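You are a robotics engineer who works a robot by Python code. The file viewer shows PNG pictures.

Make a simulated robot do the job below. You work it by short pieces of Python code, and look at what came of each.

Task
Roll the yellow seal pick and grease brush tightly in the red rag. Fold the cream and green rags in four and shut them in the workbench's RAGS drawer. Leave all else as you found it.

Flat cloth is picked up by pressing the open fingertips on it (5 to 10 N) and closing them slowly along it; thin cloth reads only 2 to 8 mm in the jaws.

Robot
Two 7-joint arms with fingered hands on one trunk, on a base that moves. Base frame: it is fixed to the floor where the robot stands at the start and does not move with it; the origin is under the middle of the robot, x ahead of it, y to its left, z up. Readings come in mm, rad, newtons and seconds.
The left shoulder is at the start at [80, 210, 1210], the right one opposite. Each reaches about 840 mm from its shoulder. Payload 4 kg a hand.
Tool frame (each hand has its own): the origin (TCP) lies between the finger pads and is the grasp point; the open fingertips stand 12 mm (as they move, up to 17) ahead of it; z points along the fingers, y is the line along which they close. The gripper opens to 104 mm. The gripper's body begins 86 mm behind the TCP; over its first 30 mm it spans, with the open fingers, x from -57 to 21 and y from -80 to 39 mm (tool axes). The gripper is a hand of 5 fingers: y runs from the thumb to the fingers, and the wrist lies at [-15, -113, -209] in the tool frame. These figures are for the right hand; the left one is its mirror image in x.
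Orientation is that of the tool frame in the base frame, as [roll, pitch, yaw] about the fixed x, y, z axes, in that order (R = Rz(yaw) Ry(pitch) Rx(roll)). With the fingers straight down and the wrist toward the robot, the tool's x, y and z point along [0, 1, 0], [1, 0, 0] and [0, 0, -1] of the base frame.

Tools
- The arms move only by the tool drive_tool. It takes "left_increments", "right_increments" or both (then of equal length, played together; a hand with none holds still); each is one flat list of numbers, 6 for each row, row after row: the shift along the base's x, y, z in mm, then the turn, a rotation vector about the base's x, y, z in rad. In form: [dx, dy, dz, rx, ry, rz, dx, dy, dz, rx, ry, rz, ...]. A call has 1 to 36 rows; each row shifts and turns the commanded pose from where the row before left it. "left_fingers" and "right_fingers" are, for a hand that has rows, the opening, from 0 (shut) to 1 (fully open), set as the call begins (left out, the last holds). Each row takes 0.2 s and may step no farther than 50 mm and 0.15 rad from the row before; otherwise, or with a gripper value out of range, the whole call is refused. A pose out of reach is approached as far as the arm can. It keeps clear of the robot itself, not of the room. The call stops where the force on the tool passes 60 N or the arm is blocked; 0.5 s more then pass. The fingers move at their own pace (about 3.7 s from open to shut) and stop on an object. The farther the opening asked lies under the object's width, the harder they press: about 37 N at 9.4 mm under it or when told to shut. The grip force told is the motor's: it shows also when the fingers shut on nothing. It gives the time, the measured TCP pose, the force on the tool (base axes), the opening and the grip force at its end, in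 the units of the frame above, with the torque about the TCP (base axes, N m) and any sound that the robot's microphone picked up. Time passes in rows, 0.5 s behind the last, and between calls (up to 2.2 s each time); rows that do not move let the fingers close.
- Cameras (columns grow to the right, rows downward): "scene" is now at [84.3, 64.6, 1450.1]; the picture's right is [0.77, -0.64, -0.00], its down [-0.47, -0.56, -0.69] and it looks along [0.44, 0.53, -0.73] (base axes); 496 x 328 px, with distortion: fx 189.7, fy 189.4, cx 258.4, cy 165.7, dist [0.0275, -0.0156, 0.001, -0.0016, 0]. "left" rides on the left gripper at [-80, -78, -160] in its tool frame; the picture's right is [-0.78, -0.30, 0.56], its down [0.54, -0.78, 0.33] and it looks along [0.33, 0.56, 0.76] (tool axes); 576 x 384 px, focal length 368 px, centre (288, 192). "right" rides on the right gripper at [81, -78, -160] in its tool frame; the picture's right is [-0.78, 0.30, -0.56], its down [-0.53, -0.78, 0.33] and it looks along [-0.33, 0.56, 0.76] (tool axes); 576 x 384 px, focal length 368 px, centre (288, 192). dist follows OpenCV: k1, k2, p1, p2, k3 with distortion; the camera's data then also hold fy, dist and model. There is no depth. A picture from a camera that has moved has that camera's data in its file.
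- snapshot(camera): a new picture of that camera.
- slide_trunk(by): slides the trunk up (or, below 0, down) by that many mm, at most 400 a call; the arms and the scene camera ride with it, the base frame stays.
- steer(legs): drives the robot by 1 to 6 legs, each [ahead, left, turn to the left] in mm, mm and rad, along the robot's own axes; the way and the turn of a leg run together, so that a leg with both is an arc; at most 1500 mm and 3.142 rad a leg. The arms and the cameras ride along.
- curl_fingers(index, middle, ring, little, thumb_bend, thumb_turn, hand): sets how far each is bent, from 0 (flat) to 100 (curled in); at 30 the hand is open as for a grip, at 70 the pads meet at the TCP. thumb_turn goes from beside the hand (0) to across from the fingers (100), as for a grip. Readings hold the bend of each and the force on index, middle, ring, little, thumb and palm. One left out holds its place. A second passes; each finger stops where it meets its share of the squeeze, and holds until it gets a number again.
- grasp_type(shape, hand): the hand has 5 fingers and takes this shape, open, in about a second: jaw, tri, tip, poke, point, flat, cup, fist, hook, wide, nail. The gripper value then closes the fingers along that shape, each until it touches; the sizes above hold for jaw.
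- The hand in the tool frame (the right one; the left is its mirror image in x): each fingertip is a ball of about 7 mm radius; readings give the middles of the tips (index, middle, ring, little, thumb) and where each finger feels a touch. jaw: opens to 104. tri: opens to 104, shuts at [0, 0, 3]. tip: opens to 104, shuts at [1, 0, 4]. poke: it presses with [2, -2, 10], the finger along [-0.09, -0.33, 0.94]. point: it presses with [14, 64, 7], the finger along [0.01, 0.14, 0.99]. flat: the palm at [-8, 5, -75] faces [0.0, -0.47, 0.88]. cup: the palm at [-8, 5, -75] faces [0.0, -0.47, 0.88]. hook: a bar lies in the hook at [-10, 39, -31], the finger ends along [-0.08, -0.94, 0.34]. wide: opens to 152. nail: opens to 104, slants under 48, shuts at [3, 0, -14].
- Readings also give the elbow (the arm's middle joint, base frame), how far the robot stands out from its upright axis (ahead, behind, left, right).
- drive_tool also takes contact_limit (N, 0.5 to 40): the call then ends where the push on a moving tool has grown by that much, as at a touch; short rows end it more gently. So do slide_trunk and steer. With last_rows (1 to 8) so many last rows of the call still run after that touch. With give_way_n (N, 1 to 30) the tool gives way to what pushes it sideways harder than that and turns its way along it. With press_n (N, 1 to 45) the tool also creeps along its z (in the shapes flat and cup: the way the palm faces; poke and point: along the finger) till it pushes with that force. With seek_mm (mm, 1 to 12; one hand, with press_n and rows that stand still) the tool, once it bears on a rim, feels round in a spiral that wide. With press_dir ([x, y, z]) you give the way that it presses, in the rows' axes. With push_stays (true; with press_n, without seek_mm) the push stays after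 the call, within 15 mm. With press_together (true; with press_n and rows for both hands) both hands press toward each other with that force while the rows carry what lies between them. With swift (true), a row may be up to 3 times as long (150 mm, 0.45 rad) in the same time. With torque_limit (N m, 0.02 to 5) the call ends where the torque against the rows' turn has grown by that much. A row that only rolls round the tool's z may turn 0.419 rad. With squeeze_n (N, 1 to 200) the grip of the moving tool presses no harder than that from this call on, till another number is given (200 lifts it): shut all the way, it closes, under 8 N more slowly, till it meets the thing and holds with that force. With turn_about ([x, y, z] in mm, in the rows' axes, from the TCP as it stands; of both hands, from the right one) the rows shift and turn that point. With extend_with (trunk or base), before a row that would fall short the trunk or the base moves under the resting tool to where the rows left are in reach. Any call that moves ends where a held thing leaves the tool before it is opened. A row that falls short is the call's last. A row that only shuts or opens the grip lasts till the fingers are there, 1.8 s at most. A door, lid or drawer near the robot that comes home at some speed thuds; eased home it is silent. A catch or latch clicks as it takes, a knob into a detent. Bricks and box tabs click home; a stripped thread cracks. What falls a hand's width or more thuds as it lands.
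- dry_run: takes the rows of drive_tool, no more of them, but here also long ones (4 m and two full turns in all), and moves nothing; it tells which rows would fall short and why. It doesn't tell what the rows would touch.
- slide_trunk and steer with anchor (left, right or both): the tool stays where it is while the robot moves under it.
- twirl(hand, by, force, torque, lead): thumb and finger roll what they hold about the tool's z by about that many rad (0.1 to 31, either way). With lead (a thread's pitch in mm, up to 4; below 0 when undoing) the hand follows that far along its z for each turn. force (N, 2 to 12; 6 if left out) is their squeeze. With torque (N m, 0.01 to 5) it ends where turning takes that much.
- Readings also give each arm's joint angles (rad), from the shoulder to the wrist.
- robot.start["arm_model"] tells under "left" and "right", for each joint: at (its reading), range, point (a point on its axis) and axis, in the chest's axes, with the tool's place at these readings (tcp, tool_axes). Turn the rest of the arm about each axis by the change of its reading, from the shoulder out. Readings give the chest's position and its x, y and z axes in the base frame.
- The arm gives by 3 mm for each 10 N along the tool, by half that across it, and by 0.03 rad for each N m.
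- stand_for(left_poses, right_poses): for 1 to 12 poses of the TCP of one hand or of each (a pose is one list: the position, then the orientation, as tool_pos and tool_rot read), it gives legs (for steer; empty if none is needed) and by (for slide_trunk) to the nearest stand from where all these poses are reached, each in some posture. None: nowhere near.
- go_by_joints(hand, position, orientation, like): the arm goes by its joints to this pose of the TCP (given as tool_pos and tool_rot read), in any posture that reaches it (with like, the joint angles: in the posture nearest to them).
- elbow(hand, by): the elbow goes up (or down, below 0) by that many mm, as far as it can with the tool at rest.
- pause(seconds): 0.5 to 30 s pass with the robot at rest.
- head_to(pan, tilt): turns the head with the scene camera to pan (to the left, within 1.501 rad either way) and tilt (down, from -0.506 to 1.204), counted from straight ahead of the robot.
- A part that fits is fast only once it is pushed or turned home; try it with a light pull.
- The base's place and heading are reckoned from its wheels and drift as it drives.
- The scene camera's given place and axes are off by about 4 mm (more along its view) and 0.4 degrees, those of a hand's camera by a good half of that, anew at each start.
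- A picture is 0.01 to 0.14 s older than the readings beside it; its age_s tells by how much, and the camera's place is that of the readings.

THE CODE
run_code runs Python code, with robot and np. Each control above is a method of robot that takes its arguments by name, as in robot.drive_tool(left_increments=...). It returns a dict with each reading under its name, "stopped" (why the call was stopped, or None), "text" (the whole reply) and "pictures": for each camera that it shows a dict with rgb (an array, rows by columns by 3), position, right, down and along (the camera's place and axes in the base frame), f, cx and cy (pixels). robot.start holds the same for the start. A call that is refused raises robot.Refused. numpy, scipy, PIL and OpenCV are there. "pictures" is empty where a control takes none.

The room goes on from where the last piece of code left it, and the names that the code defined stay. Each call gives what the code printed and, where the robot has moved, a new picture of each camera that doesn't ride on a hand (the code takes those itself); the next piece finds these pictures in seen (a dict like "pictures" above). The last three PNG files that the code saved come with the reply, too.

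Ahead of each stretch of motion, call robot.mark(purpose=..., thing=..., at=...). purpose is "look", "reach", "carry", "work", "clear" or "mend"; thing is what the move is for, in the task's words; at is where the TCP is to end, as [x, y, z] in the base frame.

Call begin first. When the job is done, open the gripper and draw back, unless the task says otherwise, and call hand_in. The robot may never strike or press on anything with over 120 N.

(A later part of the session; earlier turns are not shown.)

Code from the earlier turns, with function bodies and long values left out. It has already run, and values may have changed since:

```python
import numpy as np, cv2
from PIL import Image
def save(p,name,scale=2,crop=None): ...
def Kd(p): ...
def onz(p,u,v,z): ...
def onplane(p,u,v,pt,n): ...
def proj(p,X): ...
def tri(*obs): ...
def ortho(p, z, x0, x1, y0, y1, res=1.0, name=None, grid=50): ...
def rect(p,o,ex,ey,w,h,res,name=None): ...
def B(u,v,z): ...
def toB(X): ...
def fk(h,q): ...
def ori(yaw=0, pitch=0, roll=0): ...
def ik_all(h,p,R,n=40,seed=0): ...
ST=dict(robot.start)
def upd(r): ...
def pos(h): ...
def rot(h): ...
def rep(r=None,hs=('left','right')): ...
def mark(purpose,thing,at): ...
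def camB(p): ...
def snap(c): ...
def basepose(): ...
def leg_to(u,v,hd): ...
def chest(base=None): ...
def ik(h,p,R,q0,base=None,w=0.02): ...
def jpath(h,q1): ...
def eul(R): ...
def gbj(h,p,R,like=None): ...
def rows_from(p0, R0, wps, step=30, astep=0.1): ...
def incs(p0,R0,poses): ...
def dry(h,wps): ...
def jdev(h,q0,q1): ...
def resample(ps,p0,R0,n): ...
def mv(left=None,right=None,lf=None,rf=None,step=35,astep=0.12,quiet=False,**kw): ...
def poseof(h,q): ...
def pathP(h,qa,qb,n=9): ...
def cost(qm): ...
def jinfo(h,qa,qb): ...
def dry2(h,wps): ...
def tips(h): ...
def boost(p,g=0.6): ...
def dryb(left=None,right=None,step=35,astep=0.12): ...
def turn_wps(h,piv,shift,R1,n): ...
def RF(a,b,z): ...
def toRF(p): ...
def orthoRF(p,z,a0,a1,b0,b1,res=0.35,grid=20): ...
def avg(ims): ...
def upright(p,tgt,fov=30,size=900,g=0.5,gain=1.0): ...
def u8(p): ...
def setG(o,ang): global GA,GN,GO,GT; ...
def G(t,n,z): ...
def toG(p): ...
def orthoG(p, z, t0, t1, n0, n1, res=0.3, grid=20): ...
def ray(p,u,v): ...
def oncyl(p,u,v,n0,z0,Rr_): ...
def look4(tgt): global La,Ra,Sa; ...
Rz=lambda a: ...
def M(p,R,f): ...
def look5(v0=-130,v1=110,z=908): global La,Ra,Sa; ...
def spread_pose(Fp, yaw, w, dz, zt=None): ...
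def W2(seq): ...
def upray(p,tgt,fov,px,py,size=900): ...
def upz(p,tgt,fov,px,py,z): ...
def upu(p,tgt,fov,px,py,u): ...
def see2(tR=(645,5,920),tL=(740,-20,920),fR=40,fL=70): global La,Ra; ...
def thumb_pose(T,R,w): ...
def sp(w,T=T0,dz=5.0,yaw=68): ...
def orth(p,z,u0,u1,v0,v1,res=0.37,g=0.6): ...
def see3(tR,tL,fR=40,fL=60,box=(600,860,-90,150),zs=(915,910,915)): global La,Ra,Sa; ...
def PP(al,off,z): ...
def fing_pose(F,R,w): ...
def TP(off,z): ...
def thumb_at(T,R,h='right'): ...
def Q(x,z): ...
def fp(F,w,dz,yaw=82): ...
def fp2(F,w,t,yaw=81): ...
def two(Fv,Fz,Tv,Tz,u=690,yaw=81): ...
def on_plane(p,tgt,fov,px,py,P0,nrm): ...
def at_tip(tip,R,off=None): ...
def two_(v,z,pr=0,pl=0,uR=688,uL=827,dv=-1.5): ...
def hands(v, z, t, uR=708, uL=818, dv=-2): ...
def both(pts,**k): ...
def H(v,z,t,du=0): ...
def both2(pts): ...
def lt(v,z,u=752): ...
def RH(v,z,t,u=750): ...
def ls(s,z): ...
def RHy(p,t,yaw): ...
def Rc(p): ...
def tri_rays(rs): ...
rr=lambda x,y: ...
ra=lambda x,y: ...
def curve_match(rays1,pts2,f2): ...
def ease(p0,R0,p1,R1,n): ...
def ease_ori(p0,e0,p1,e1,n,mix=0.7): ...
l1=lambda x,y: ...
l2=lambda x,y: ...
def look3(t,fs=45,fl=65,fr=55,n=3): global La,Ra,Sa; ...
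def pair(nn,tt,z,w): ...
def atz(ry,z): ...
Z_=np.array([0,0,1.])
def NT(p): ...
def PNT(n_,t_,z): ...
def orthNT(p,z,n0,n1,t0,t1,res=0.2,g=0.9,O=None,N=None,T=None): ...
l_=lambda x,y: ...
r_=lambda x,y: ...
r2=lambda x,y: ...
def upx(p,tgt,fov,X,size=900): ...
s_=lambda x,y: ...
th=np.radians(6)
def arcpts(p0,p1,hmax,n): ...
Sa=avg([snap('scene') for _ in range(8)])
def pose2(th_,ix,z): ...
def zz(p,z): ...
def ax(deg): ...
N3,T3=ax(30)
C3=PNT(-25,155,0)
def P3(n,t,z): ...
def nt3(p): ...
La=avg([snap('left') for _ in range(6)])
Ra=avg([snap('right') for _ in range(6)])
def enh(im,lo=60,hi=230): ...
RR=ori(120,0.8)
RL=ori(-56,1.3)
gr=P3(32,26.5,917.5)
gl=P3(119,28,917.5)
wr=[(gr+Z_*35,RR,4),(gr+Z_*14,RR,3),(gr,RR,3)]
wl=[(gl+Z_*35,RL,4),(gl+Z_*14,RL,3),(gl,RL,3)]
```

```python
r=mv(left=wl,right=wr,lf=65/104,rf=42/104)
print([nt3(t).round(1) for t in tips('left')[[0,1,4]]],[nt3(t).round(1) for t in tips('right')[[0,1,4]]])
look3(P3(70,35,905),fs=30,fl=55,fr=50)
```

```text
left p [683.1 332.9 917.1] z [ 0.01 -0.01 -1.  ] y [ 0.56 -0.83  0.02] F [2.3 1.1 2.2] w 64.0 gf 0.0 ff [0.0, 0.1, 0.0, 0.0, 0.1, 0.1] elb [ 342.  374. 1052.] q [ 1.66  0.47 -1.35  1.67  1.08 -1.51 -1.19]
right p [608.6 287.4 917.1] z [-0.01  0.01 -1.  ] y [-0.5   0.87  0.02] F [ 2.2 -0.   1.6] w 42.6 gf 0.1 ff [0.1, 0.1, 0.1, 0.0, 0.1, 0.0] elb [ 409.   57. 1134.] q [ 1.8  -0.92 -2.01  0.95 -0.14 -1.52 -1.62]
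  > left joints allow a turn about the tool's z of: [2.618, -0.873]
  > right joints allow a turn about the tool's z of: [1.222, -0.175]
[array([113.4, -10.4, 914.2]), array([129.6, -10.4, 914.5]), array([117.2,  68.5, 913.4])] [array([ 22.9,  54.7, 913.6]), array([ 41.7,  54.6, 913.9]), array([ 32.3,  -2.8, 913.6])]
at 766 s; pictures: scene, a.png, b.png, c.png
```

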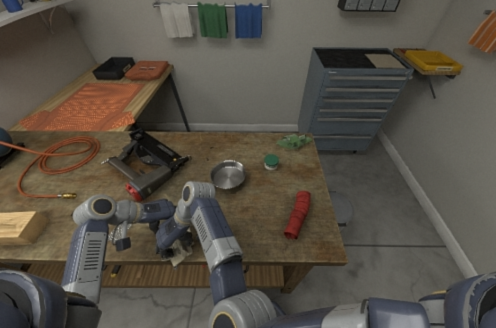

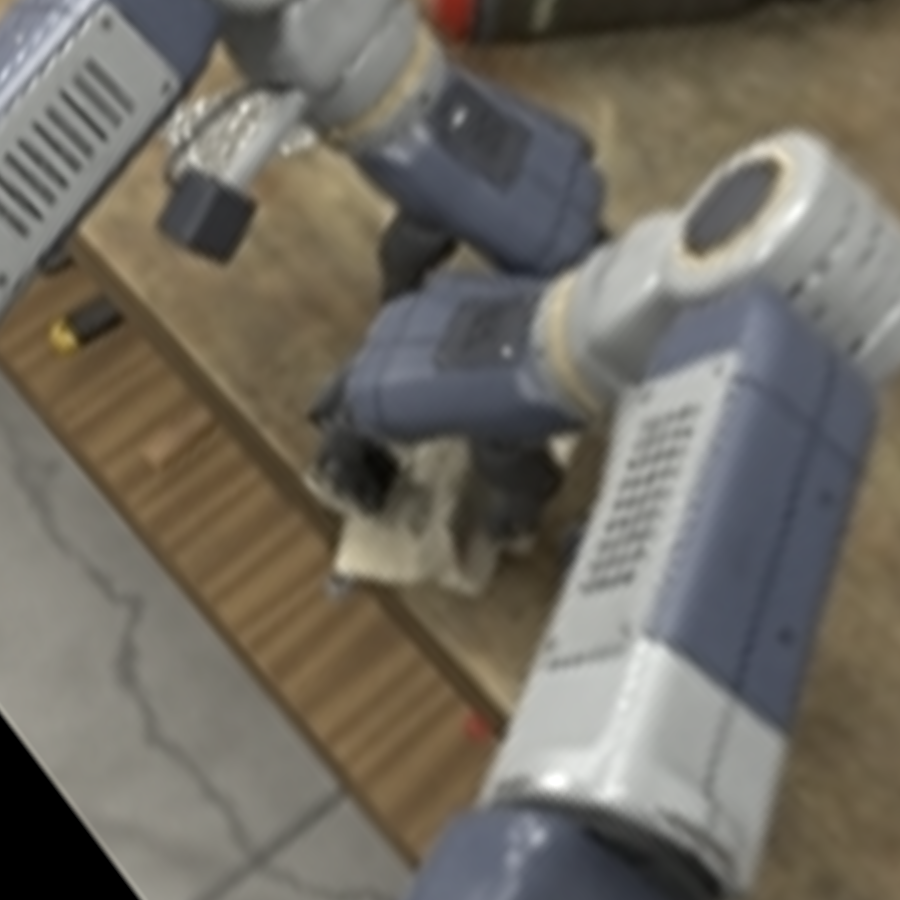

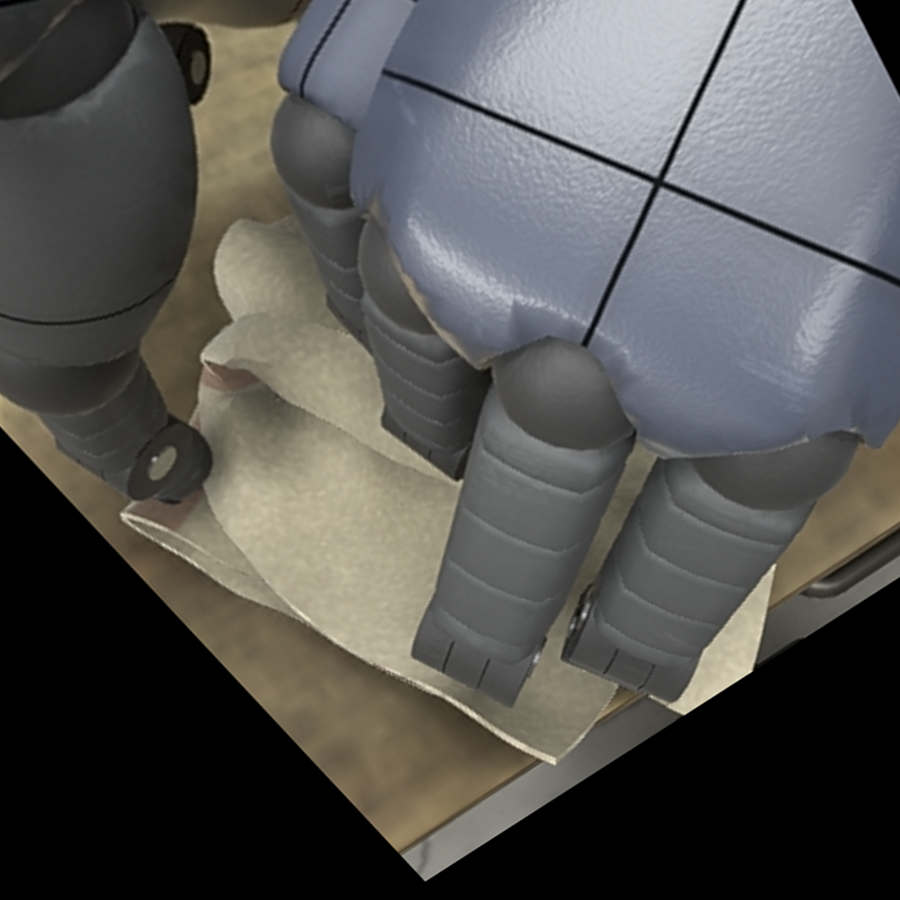

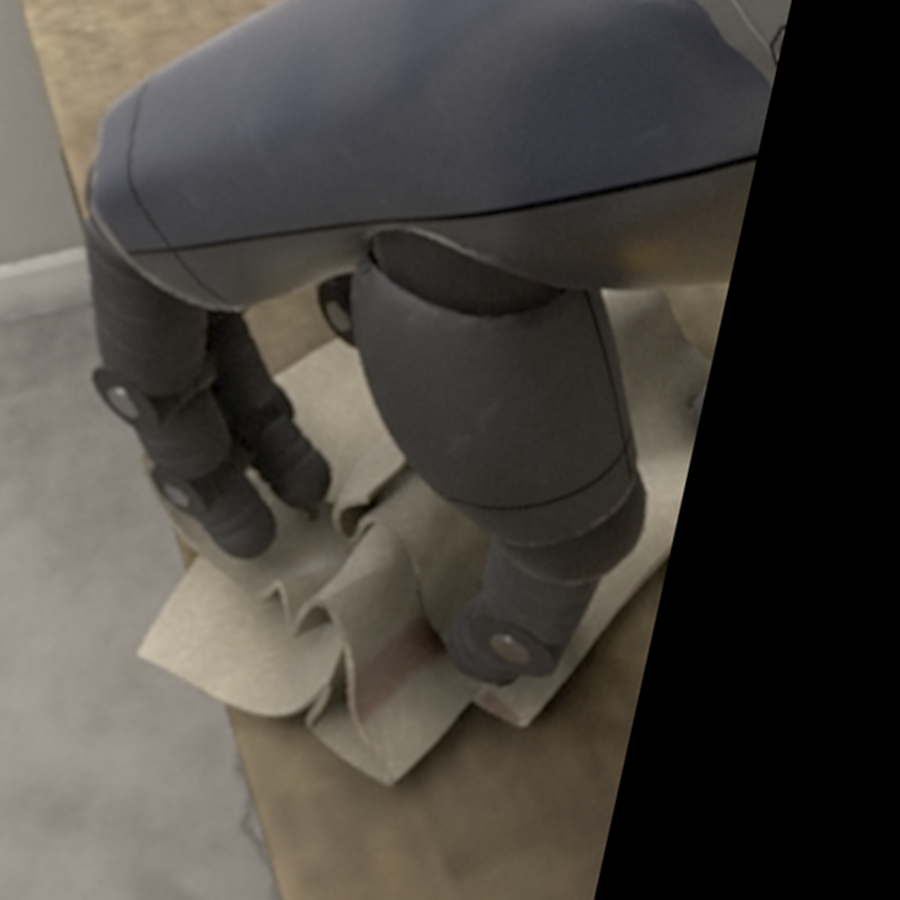

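```python
U_=np.array([1.,0,0])
mark('mend','cream rag',gr+U_*26)
r=mv(left=[(gl-Z_*3,RL,1),(gl-Z_*3,RL,1)],right=[(gr-Z_*2.5,RR,1),(gr-Z_*2.5,RR,1)],press_n=4,press_dir=[0,0,-1],quiet=True); rep(r)
pl0=pos('left'); pr0=pos('right')
r=mv(left=[(pl0+U_*26+T3*1,RL,6),(pl0+U_*26+T3*1,RL,1)],right=[(pr0+U_*26+T3*3,RR,6),(pr0+U_*26+T3*3,RR,1)],lf=79/104,rf=66/104,press_n=4,press_dir=[0,0,-1])
print([nt3(t).round(1) for t in tips('left')[[0,1,4]]],[nt3(t).round(1) for t in tips('right')[[0,1,4]]])
look3(P3(90,25,905),fs=30,fl=55,fr=50)
```

```text
left p [683.1 332.4 915. ] z [ 0.01 -0.02 -1.  ] y [ 0.56 -0.83  0.02] F [ 0.4  0.9 -1.4] w 64.2 gf 0.0 ff [0.0, 0.0, 0.0, 0.0, 0.0, 0.0] elb [ 343.  372. 1051.] q [ 1.66  0.47 -1.35  1.66  1.09 -1.5  -1.19]
right p [608.4 287.6 915.1] z [-0.01  0.01 -1.  ] y [-0.5   0.87  0.02] F [ 2.  -0.1  3. ] w 42.6 gf 0.0 ff [0.0, 0.0, 0.0, 0.1, 0.0, 0.0] elb [ 410.   56. 1134.] q [ 1.8  -0.92 -2.01  0.94 -0.14 -1.51 -1.63]
left p [708.4 333.8 913.4] z [ 0.01 -0.02 -1.  ] y [ 0.56 -0.83  0.02] F [-1.4  0.8  0.9] w 78.0 gf 0.0 ff [0.0, 0.1, 0.0, 0.0, 0.1, 0.1] elb [ 363.  392. 1060.] q [ 1.51  0.53 -1.28  1.58  1.12 -1.45 -1.16]
right p [633.  291.2 914.5] z [-0.01  0.01 -1.  ] y [-0.5   0.87  0.01] F [ 0.8 -0.2  4.5] w 36.0 gf 1.4 ff [0.0, 0.0, 0.1, 0.0, 0.0, 0.1] elb [ 432.   73. 1163.] q [ 1.87 -1.03 -1.87  0.81 -0.33 -1.46 -1.71]
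  > left joints allow a turn about the tool's z of: [2.618, -1.047]
  > right joints allow a turn about the tool's z of: [2.618, 0.0]
[array([136.1, -31.1, 911.4]), array([153.2, -30.2, 911.4]), array([138.3,  64.4, 909.7])] [array([ 47.3,  40.8, 912.1]), array([ 64. ,  43.8, 911.5]), array([ 55. ,  -4.6, 911.6])]
at 769 s; pictures: scene, a.png, b.png, c.png
```

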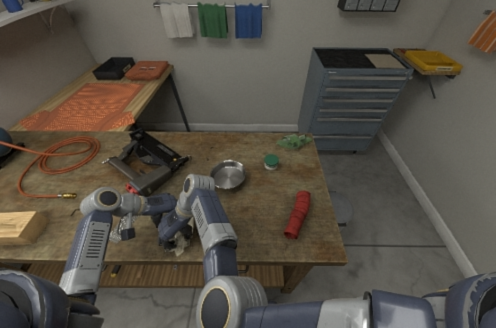

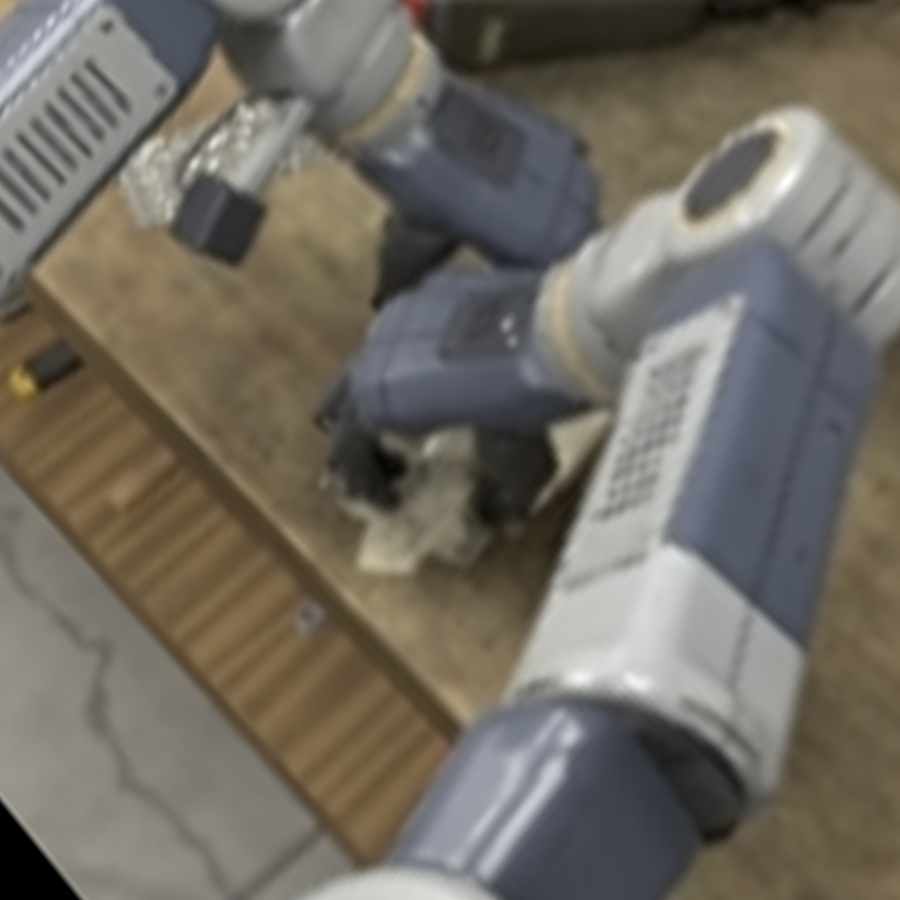

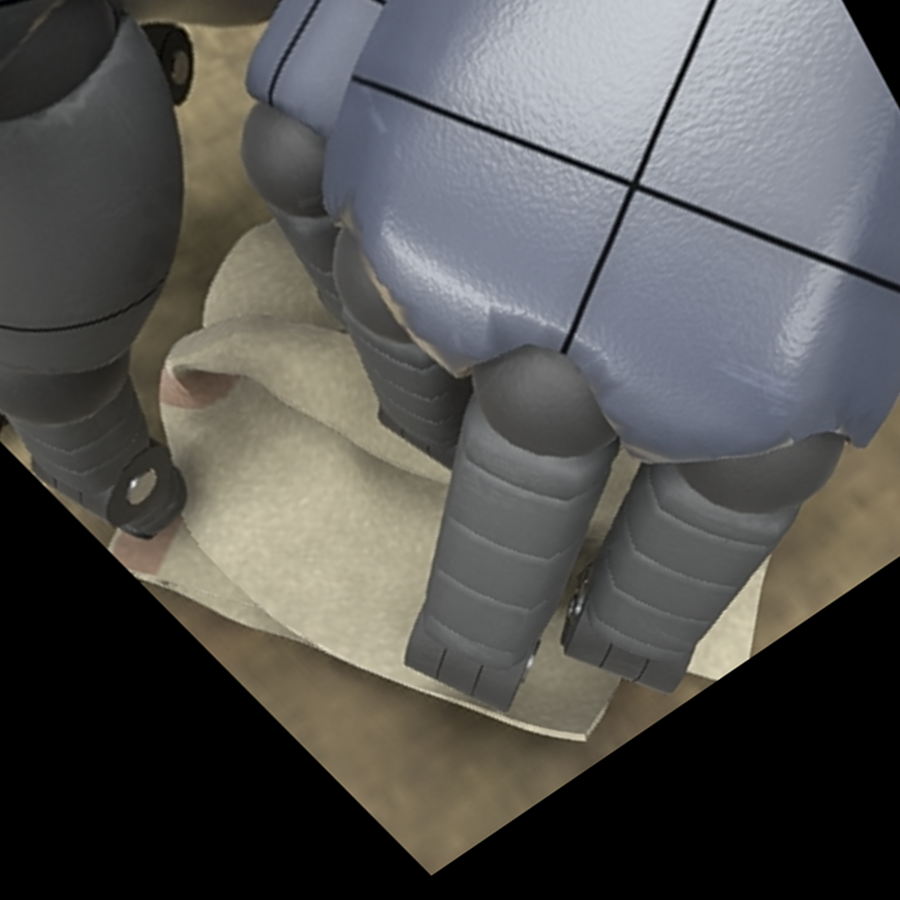

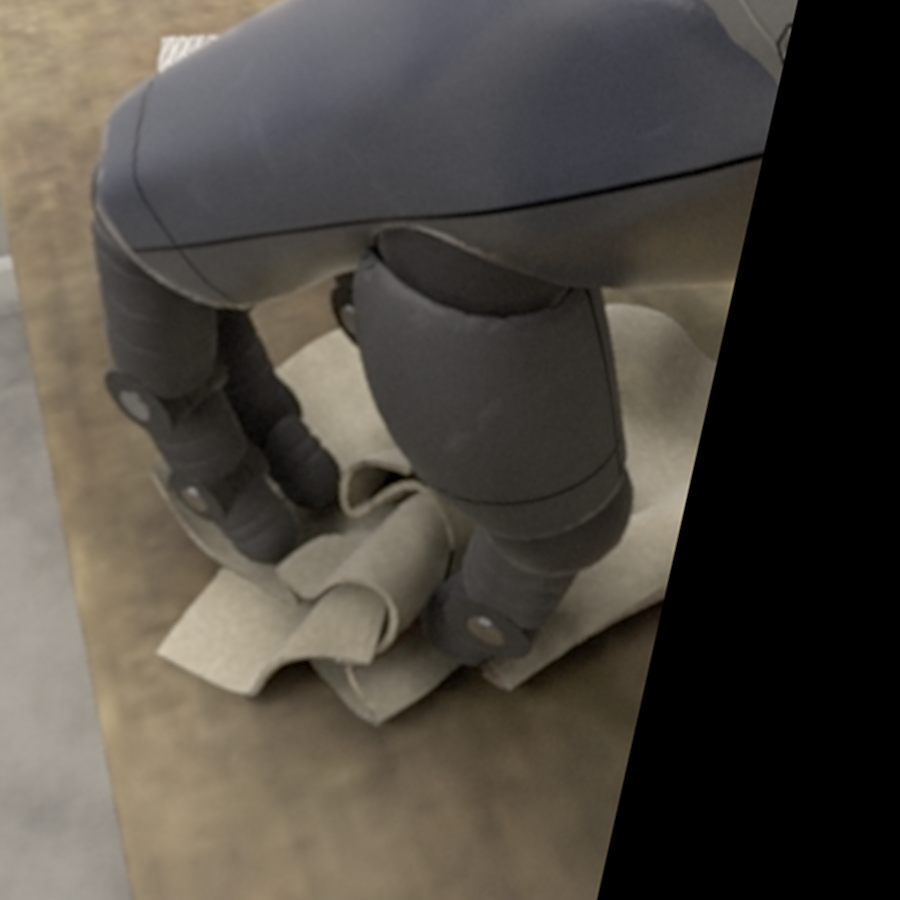

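```python
pl0=pos('left'); pr0=pos('right')
mark('clear','cream rag',pr0+Z_*55-T3*60)
wr=[(pr0+Z_*6,RR,2),(pr0+Z_*32,RR,3),(P3(62,-55,968),ori(118,8),4)]
wl=[(pl0+Z_*6,RL,2),(pl0+Z_*32,RL,3),(P3(135,75,968),ori(-60,8),4)]
dryb(left=wl,right=wr)
r=mv(left=wl,right=wr)
look3(P3(90,25,905),fs=30,fl=50,fr=50)
```

```text
9 ['right hand would fall short: row 7, 8, 9 (row 7: joint 1, 2 at its end (1 is at the shoulder); short by 5.0 mm and 0.017 rad; another posture of the arm reaches the last pose; with extend_with the robot looks for a place from which the rows are in reach)']
left p [690.3 356.8 956.3] z [ 0.05 -0.07 -1.  ] y [ 0.53 -0.85  0.09] F [-0.2 -0.  -0.1] w 77.0 gf 0.1 ff [0.0, 0.1, 0.0, 0.0, 0.1, 0.1] elb [ 353.  403. 1067.] q [ 1.58  0.58 -1.21  1.63  1.25 -1.57 -1.21]
right p [650.1 264.2 955.4] z [-0.03  0.07 -1.  ] y [-0.48  0.87  0.07] F [ 0.7 -0.5 -0.3] w 64.4 gf 0.1 ff [0.0, 0.1, 0.0, 0.0, 0.0, 0.0] elb [ 430.   93. 1200.] q [ 1.85 -1.16 -1.64  1.   -0.49 -1.58 -1.86]
  > right hand out of reach, approached as far as the arm can: row 7 (row 7: joint 1, 2 at its end (1 is at the shoulder); short by 5.0 mm and 0.017 rad)
  > left joints allow a turn about the tool's z of: [2.443, -1.571]
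  > right joints allow a turn about the tool's z of: [3.142, 0.0]
at 771 s; pictures: scene, a.png, b.png, c.png
```

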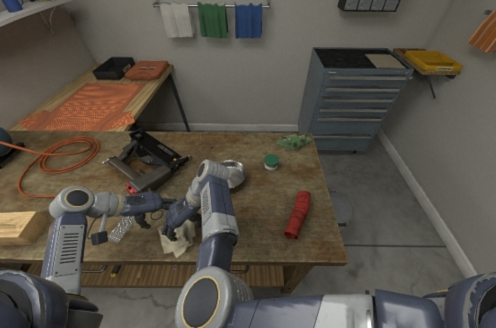

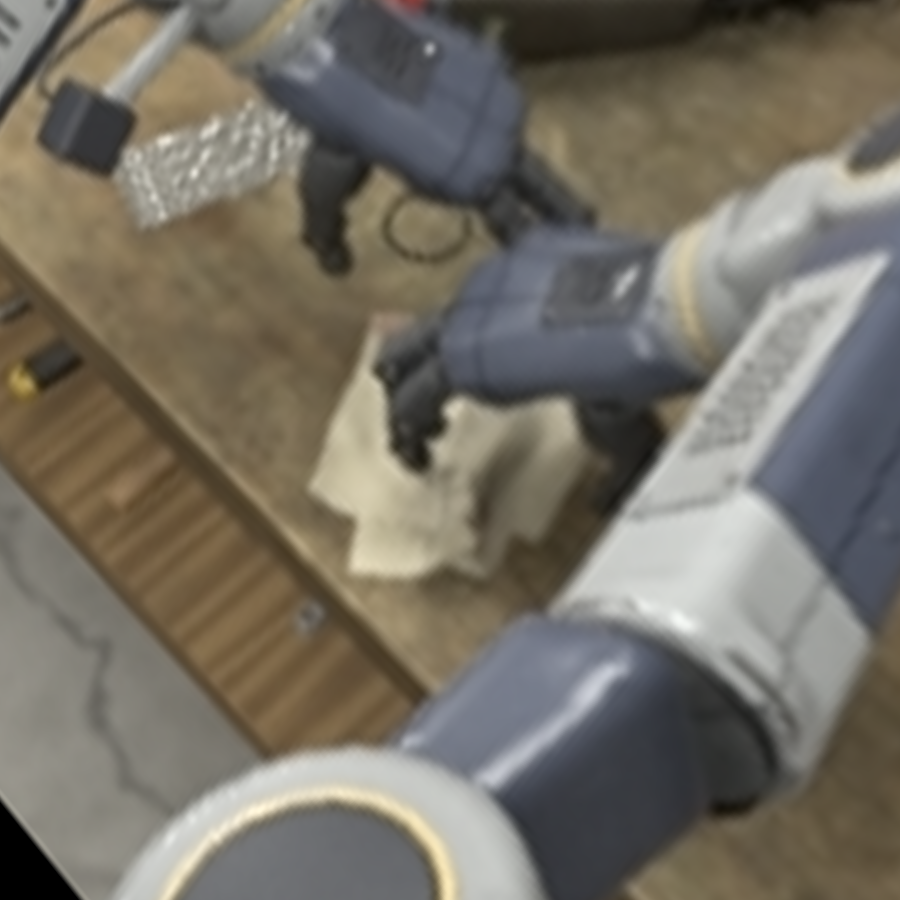

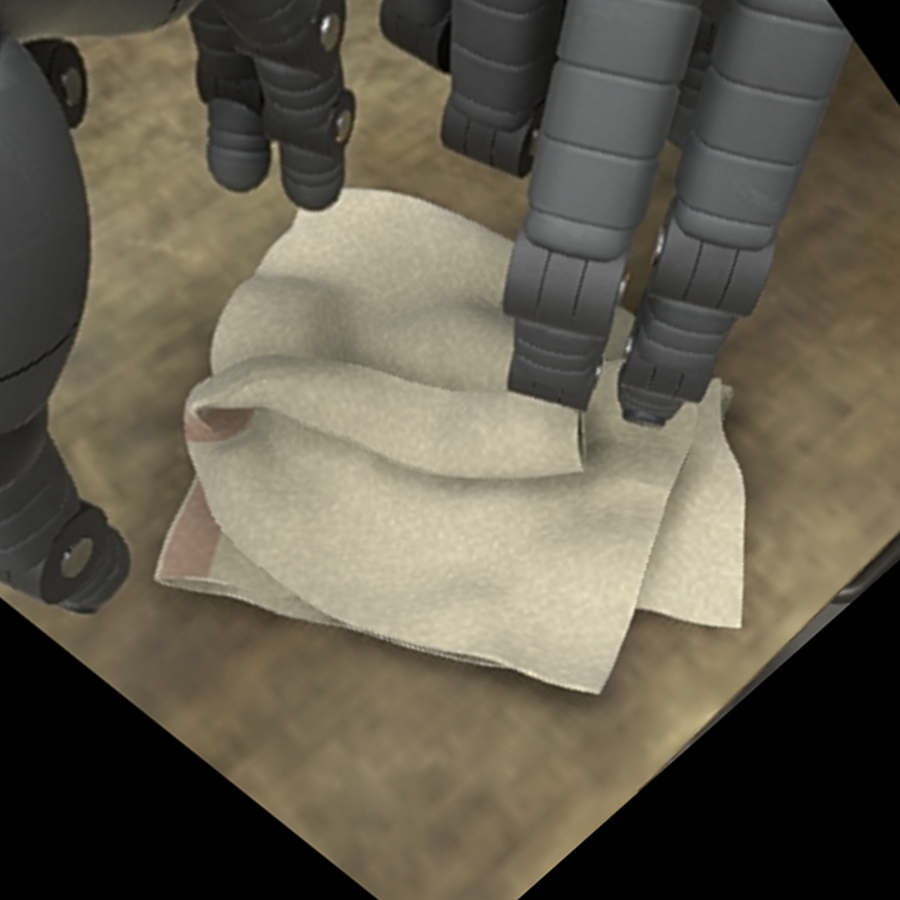

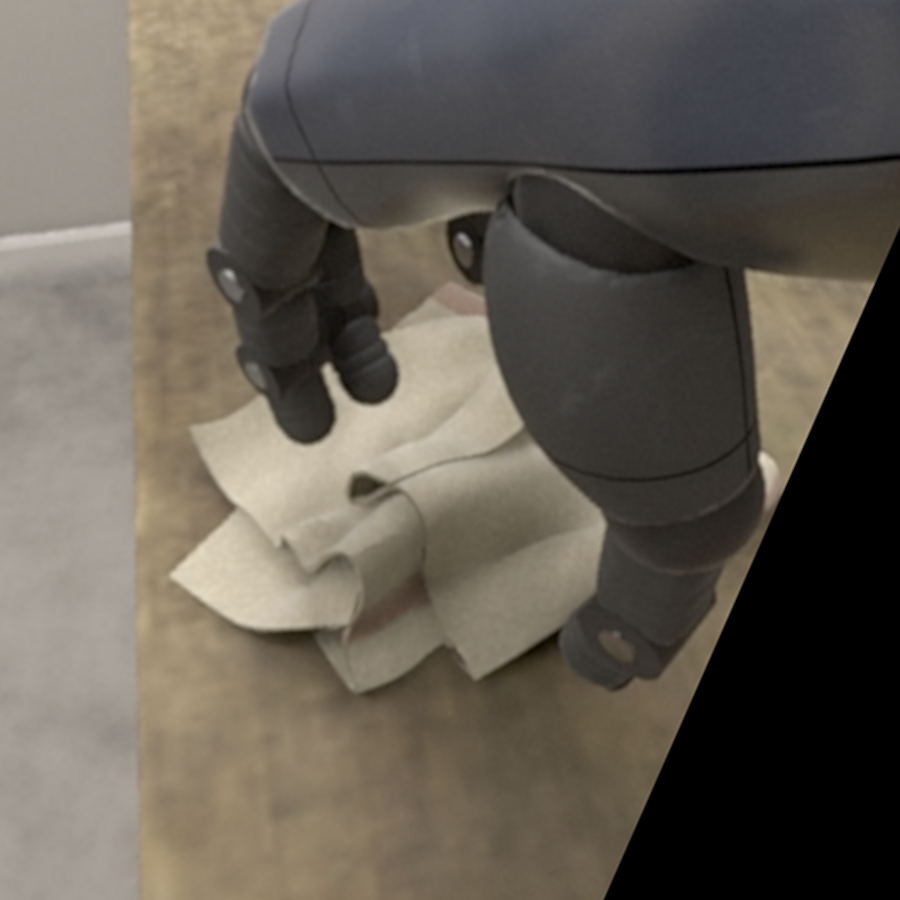

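```python
for im,nm,g in ((Sa,'a',0.9),(La,'b',0.9),(Ra,'c',0.7)):
    Image.fromarray(orthNT(im,906,-10,190,-80,120,0.22,g,O=C3,N=N3,T=T3)).save(nm+'.png')
print(ST['robot x, y, heading'],ST['chest position'],ST['chest axes'],basepose())
print([ (j['range']) for j in robot.start['arm_model']['right']['joints']] if 'joints' in robot.start['arm_model']['right'] else robot.start['arm_model']['right'])
```

```text
[260.0, 146.7, 0.396] [259.2, 147.8, 1321.6] [[0.9235, 0.3835, -0.0017], [-0.3835, 0.9235, -0.0022], [0.0007, 0.0027, 1.0]] (np.float64(296.34833798089323), np.float64(36.0354350044824), np.float64(0.2912802448803402))
{'at': [-1.16518, 1.10392, 0.76236, 1.67866, -0.96953, -1.6893, -0.06213], 'range': [[-1.8675, 1.8675], [-1.15192, 2.16421], [-2.56563, 2.56563], [0.03491, 2.56563], [-2.86234, 2.86234], [-2.00713, 2.00713], [-3.00197, 3.00197]], 'point': [[77.9, -212.3, 69.8], [78.0, -212.2, -0.2], [109.8, -138.3, -40.5], [168.7, 33.7, -147.5], [229.1, 11.2, -73.6], [375.9, -1.6, 67.5], [418.1, -1.6, 11.6]], 'axis': [[0.0016, 0.0018, -1.0], [0.9188, -0.3947, 0.0008], [0.3531, 0.8213, -0.4481], [0.5428, -0.57, -0.6168], [0.7195, -0.0631, 0.6916], [-0.0501, -0.998, -0.039], [0.6028, 0.0009, -0.7979]], 'slides': [False, False, False, False, False, False, False], 'tcp': [489.7, 13.6, -141.6], 'tool_axes': [[0.0005, 1.0, 0.0015], [1.0, -0.0005, 0.0012], [0.0012, 0.0015, -1.0]]}
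at 771 s; pictures: a.png, b.png, c.png
```

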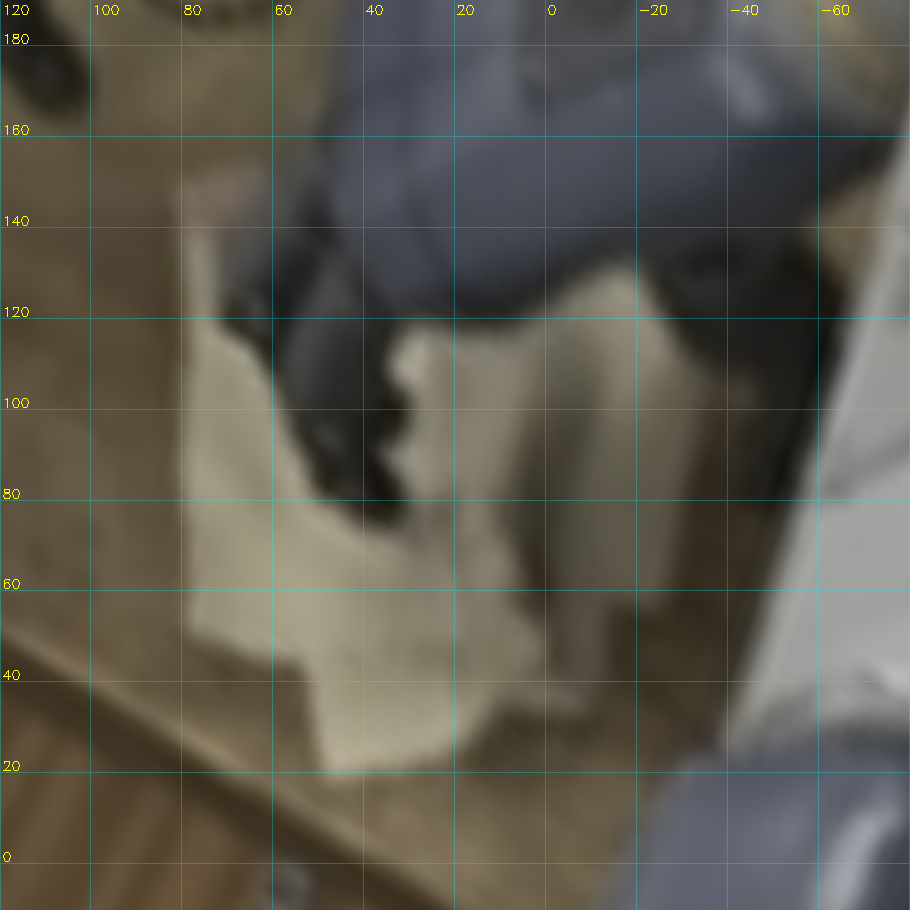

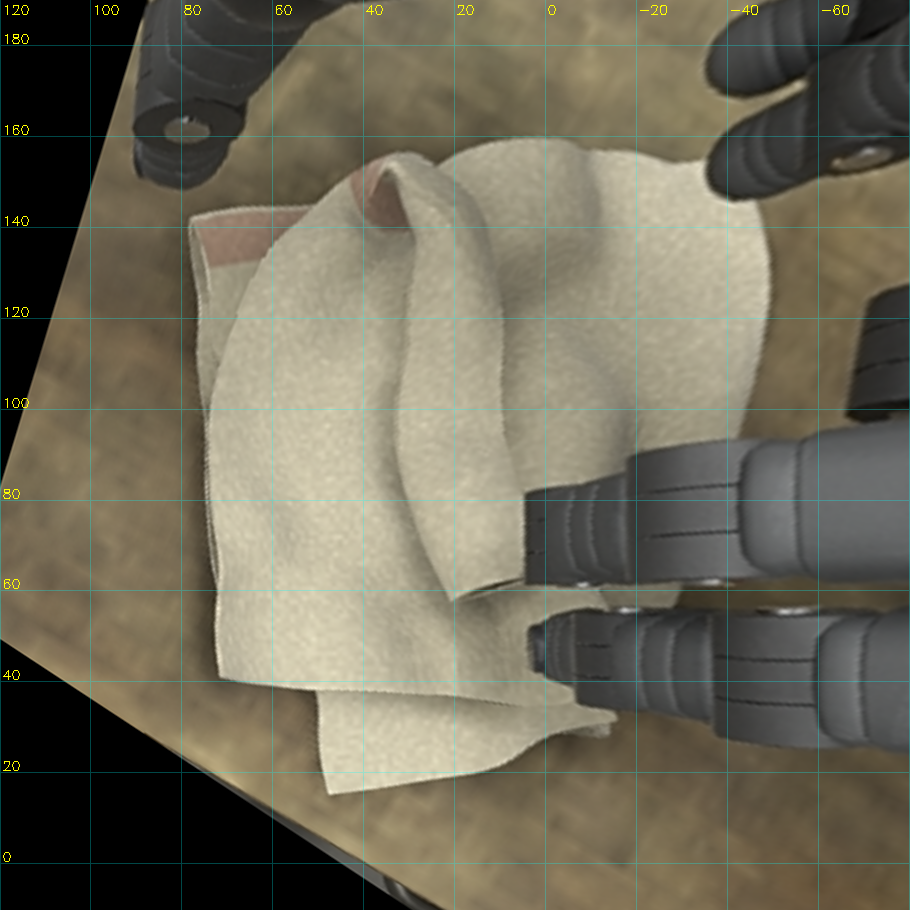

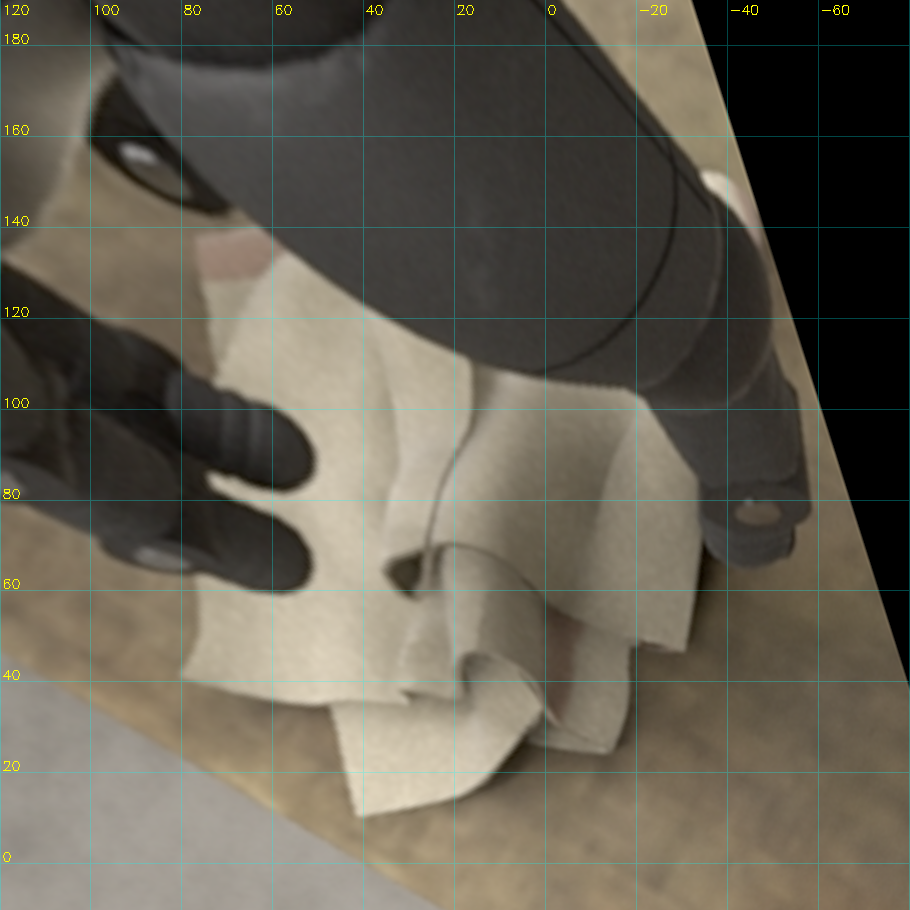

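```python
print(th)
th=np.radians(22.5); print(basepose())
qr=np.array(ST['right_joint angles']); ql=np.array(ST['left_joint angles'])
for yw,pt in ((120,22),(105,22),(90,22),(80,25)):
    q,i=ik('right',P3(60,-14,914),ori(yw,pt),qr); print('R',yw,pt,q.round(2),i)
for yw,pt in ((-60,22),(-75,22),(-45,22),(-60,10)):
    for t_ in (42,85):
        q,i=ik('left',P3(52,t_,914),ori(yw,pt),ql); print('L',yw,pt,t_,q.round(2),i)
```

```text
0.10471975511965978
(np.float64(296.34833798089323), np.float64(36.0354350044824), np.float64(0.003300918301275879))
R 120 22 [ 1.87 -0.99 -1.57  1.01 -0.11 -1.54 -2.03] {'err': 6.6, 'rerr': 0.158, 'marg': 0.0, 'elb': array([ 428.,   71., 1157.]), 'wr': array([ 717.,  107., 1080.])}
R 105 22 [ 1.87 -0.95 -1.57  1.03  0.   -1.5  -1.89] {'err': 0.1, 'rerr': 0.002, 'marg': 0.0, 'elb': array([ 426.,   64., 1147.]), 'wr': array([ 714.,   93., 1066.])}
R 90 22 [ 1.67 -0.93 -1.44  1.23  0.09 -1.33 -1.78] {'err': 0.0, 'rerr': 0.0, 'marg': 0.2, 'elb': array([ 378.,   68., 1144.]), 'wr': array([ 668.,   83., 1066.])}
R 80 25 [ 1.54 -0.93 -1.32  1.33  0.19 -1.19 -1.77] {'err': 0.0, 'rerr': 0.0, 'marg': 0.22, 'elb': array([ 348.,   68., 1147.]), 'wr': array([ 634.,   75., 1056.])}
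L -60 22 42 [ 1.63  0.03 -0.7   1.63  1.04 -1.96 -1.72] {'err': 0.0, 'rerr': 0.0, 'marg': 0.05, 'elb': array([ 361.,  239., 1021.]), 'wr': array([ 539.,  477., 1065.])}
L -60 22 85 [ 1.83  0.13 -0.84  1.56  1.11 -2.01 -1.75] {'err': 0.1, 'rerr': 0.0, 'marg': 0.0, 'elb': array([ 352.,  267., 1023.]), 'wr': array([ 518.,  515., 1065.])}
L -75 22 42 [ 1.76  0.29 -1.12  1.49  1.27 -1.92 -1.73] {'err': 0.0, 'rerr': 0.0, 'marg': 0.09, 'elb': array([ 342.,  319., 1032.]), 'wr': array([ 585.,  492., 1065.])}
L -75 22 85 [ 1.82  0.38 -1.13  1.43  1.33 -1.96 -1.79] {'err': 0.0, 'rerr': 0.0, 'marg': 0.05, 'elb': array([ 331.,  340., 1040.]), 'wr': array([ 564.,  529., 1065.])}
L -45 22 42 [ 1.55 -0.14 -0.46  1.76  0.96 -1.87 -1.68] {'err': 0.0, 'rerr': 0.0, 'marg': 0.14, 'elb': array([ 364.,  186., 1027.]), 'wr': array([ 499.,  451., 1065.])}
L -45 22 85 [ 1.61 -0.05 -0.42  1.69  1.   -1.96 -1.72] {'err': 0.0, 'rerr': 0.0, 'marg': 0.05, 'elb': array([ 367.,  212., 1023.]), 'wr': array([ 477.,  489., 1065.])}
L -60 10 42 [ 1.59  0.01 -0.77  1.76  0.85 -1.93 -1.63] {'err': 0.0, 'rerr': 0.0, 'marg': 0.08, 'elb': array([ 360.,  233., 1021.]), 'wr': array([ 557.,  447., 1100.])}
L -60 10 85 [ 1.67  0.08 -0.74  1.71  0.89 -2.   -1.7 ] {'err': 0.0, 'rerr': 0.0, 'marg': 0.01, 'elb': array([ 359.,  253., 1021.]), 'wr': array([ 535.,  484., 1100.])}
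at 771 s; pictures: none, as the robot has not moved
```

```python
mark('mend','cream rag',P3(60,-14,914))
upd(robot.grasp_type(shape='poke',hand='left')); upd(robot.grasp_type(shape='poke',hand='right'))
OFF={}
for h in ('left','right'):
    tt=(tips(h)-pos(h))@rot(h); print(h,tt.round(1)); OFF[h]=tt[0]
def tipTCP(h,p,R): return np.array(p,float)-R@OFF[h]
RR=ori(90,22); RL=ori(-75,18)
gr=tipTCP('right',P3(60,-15,915),RR); gl=tipTCP('left',P3(52,42,915),RL)
wr=[(gr+Z_*45-T3*14,RR,5),(gr+Z_*20-T3*8,RR,2),(gr,RR,3)]
wl=[(gl+Z_*45+T3*10,RL,5),(gl+Z_*20+T3*4,RL,2),(gl,RL,3)]
dryb(left=wl,right=wr)
```

```text
left [[ -2.8   1.5   3.1]
 [  8.5  -3.4 -46.8]
 [ 24.9  -6.7 -54.8]
 [ 37.2  -8.8 -61.9]
 [ -5.8  -2.8 -40.7]]
right [[  2.    6.    5.2]
 [ -8.7  -3.1 -45.3]
 [-24.7  -7.2 -51. ]
 [-37.4  -8.5 -55. ]
 [  9.9   0.1 -39.4]]
10 ['every row is in reach']
at 774 s; pictures: scene
```

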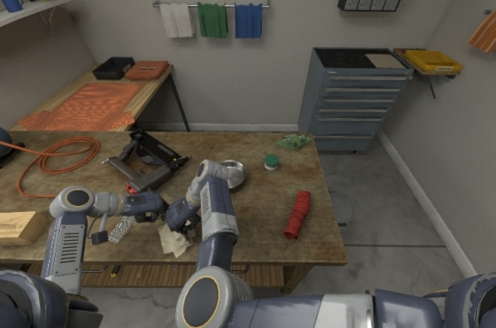

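```python
OFF={'left':np.array([-2.6,0.3,3.4]),'right':np.array([2.6,0.3,3.4])}
gr=tipTCP('right',P3(60,-16,915),RR); gl=tipTCP('left',P3(52,42,915),RL)
wr=[(gr+Z_*42-T3*14,RR,5),(gr+Z_*20-T3*10,RR,2),(gr+Z_*6-T3*4,RR,2)]
wl=[(gl+Z_*42+T3*10,RL,5),(gl+Z_*20+T3*4,RL,2),(gl+Z_*6,RL,2)]
r=mv(left=wl,right=wr)
for h in ('left','right'):
    tt=(tips(h)-pos(h))@rot(h); OFF[h]=tt[0]; print(h,tt[0].round(1),nt3(tips(h)[0]).round(1))
look3(P3(70,15,905),fs=25,fl=45,fr=45)
```

```text
left p [620.5 312.9 924.2] z [ 0.08 -0.3  -0.95] y [ 0.25 -0.92  0.31] F [-1.   2.8  2.1] w 0.0 gf 0.1 ff [0.0, 0.0, 0.0, 0.1, 0.0, 0.0] elb [ 323.  347. 1044.] q [ 1.86  0.4  -1.34  1.57  1.35 -1.81 -1.63]
right p [658.1 260.4 923.7] z [-0.    0.38 -0.93] y [-0.    0.93  0.38] F [-0.3 -1.1  0.8] w 0.0 gf 0.0 ff [0.0, 0.0, 0.1, 0.0, 0.1, 0.1] elb [ 377.   53. 1127.] q [ 1.67 -0.86 -1.55  1.26  0.17 -1.36 -1.69]
  > left joints allow a turn about the tool's z of: [2.094, -1.047]
  > right joints allow a turn about the tool's z of: [1.047, -0.349]
left [-2.8  1.5  3.1] [ 51.8  40.9 921.7]
right [2.4 1.5 2.8] [ 60.6 -18.5 921.7]
at 776 s; pictures: scene, a.png, b.png, c.png
```

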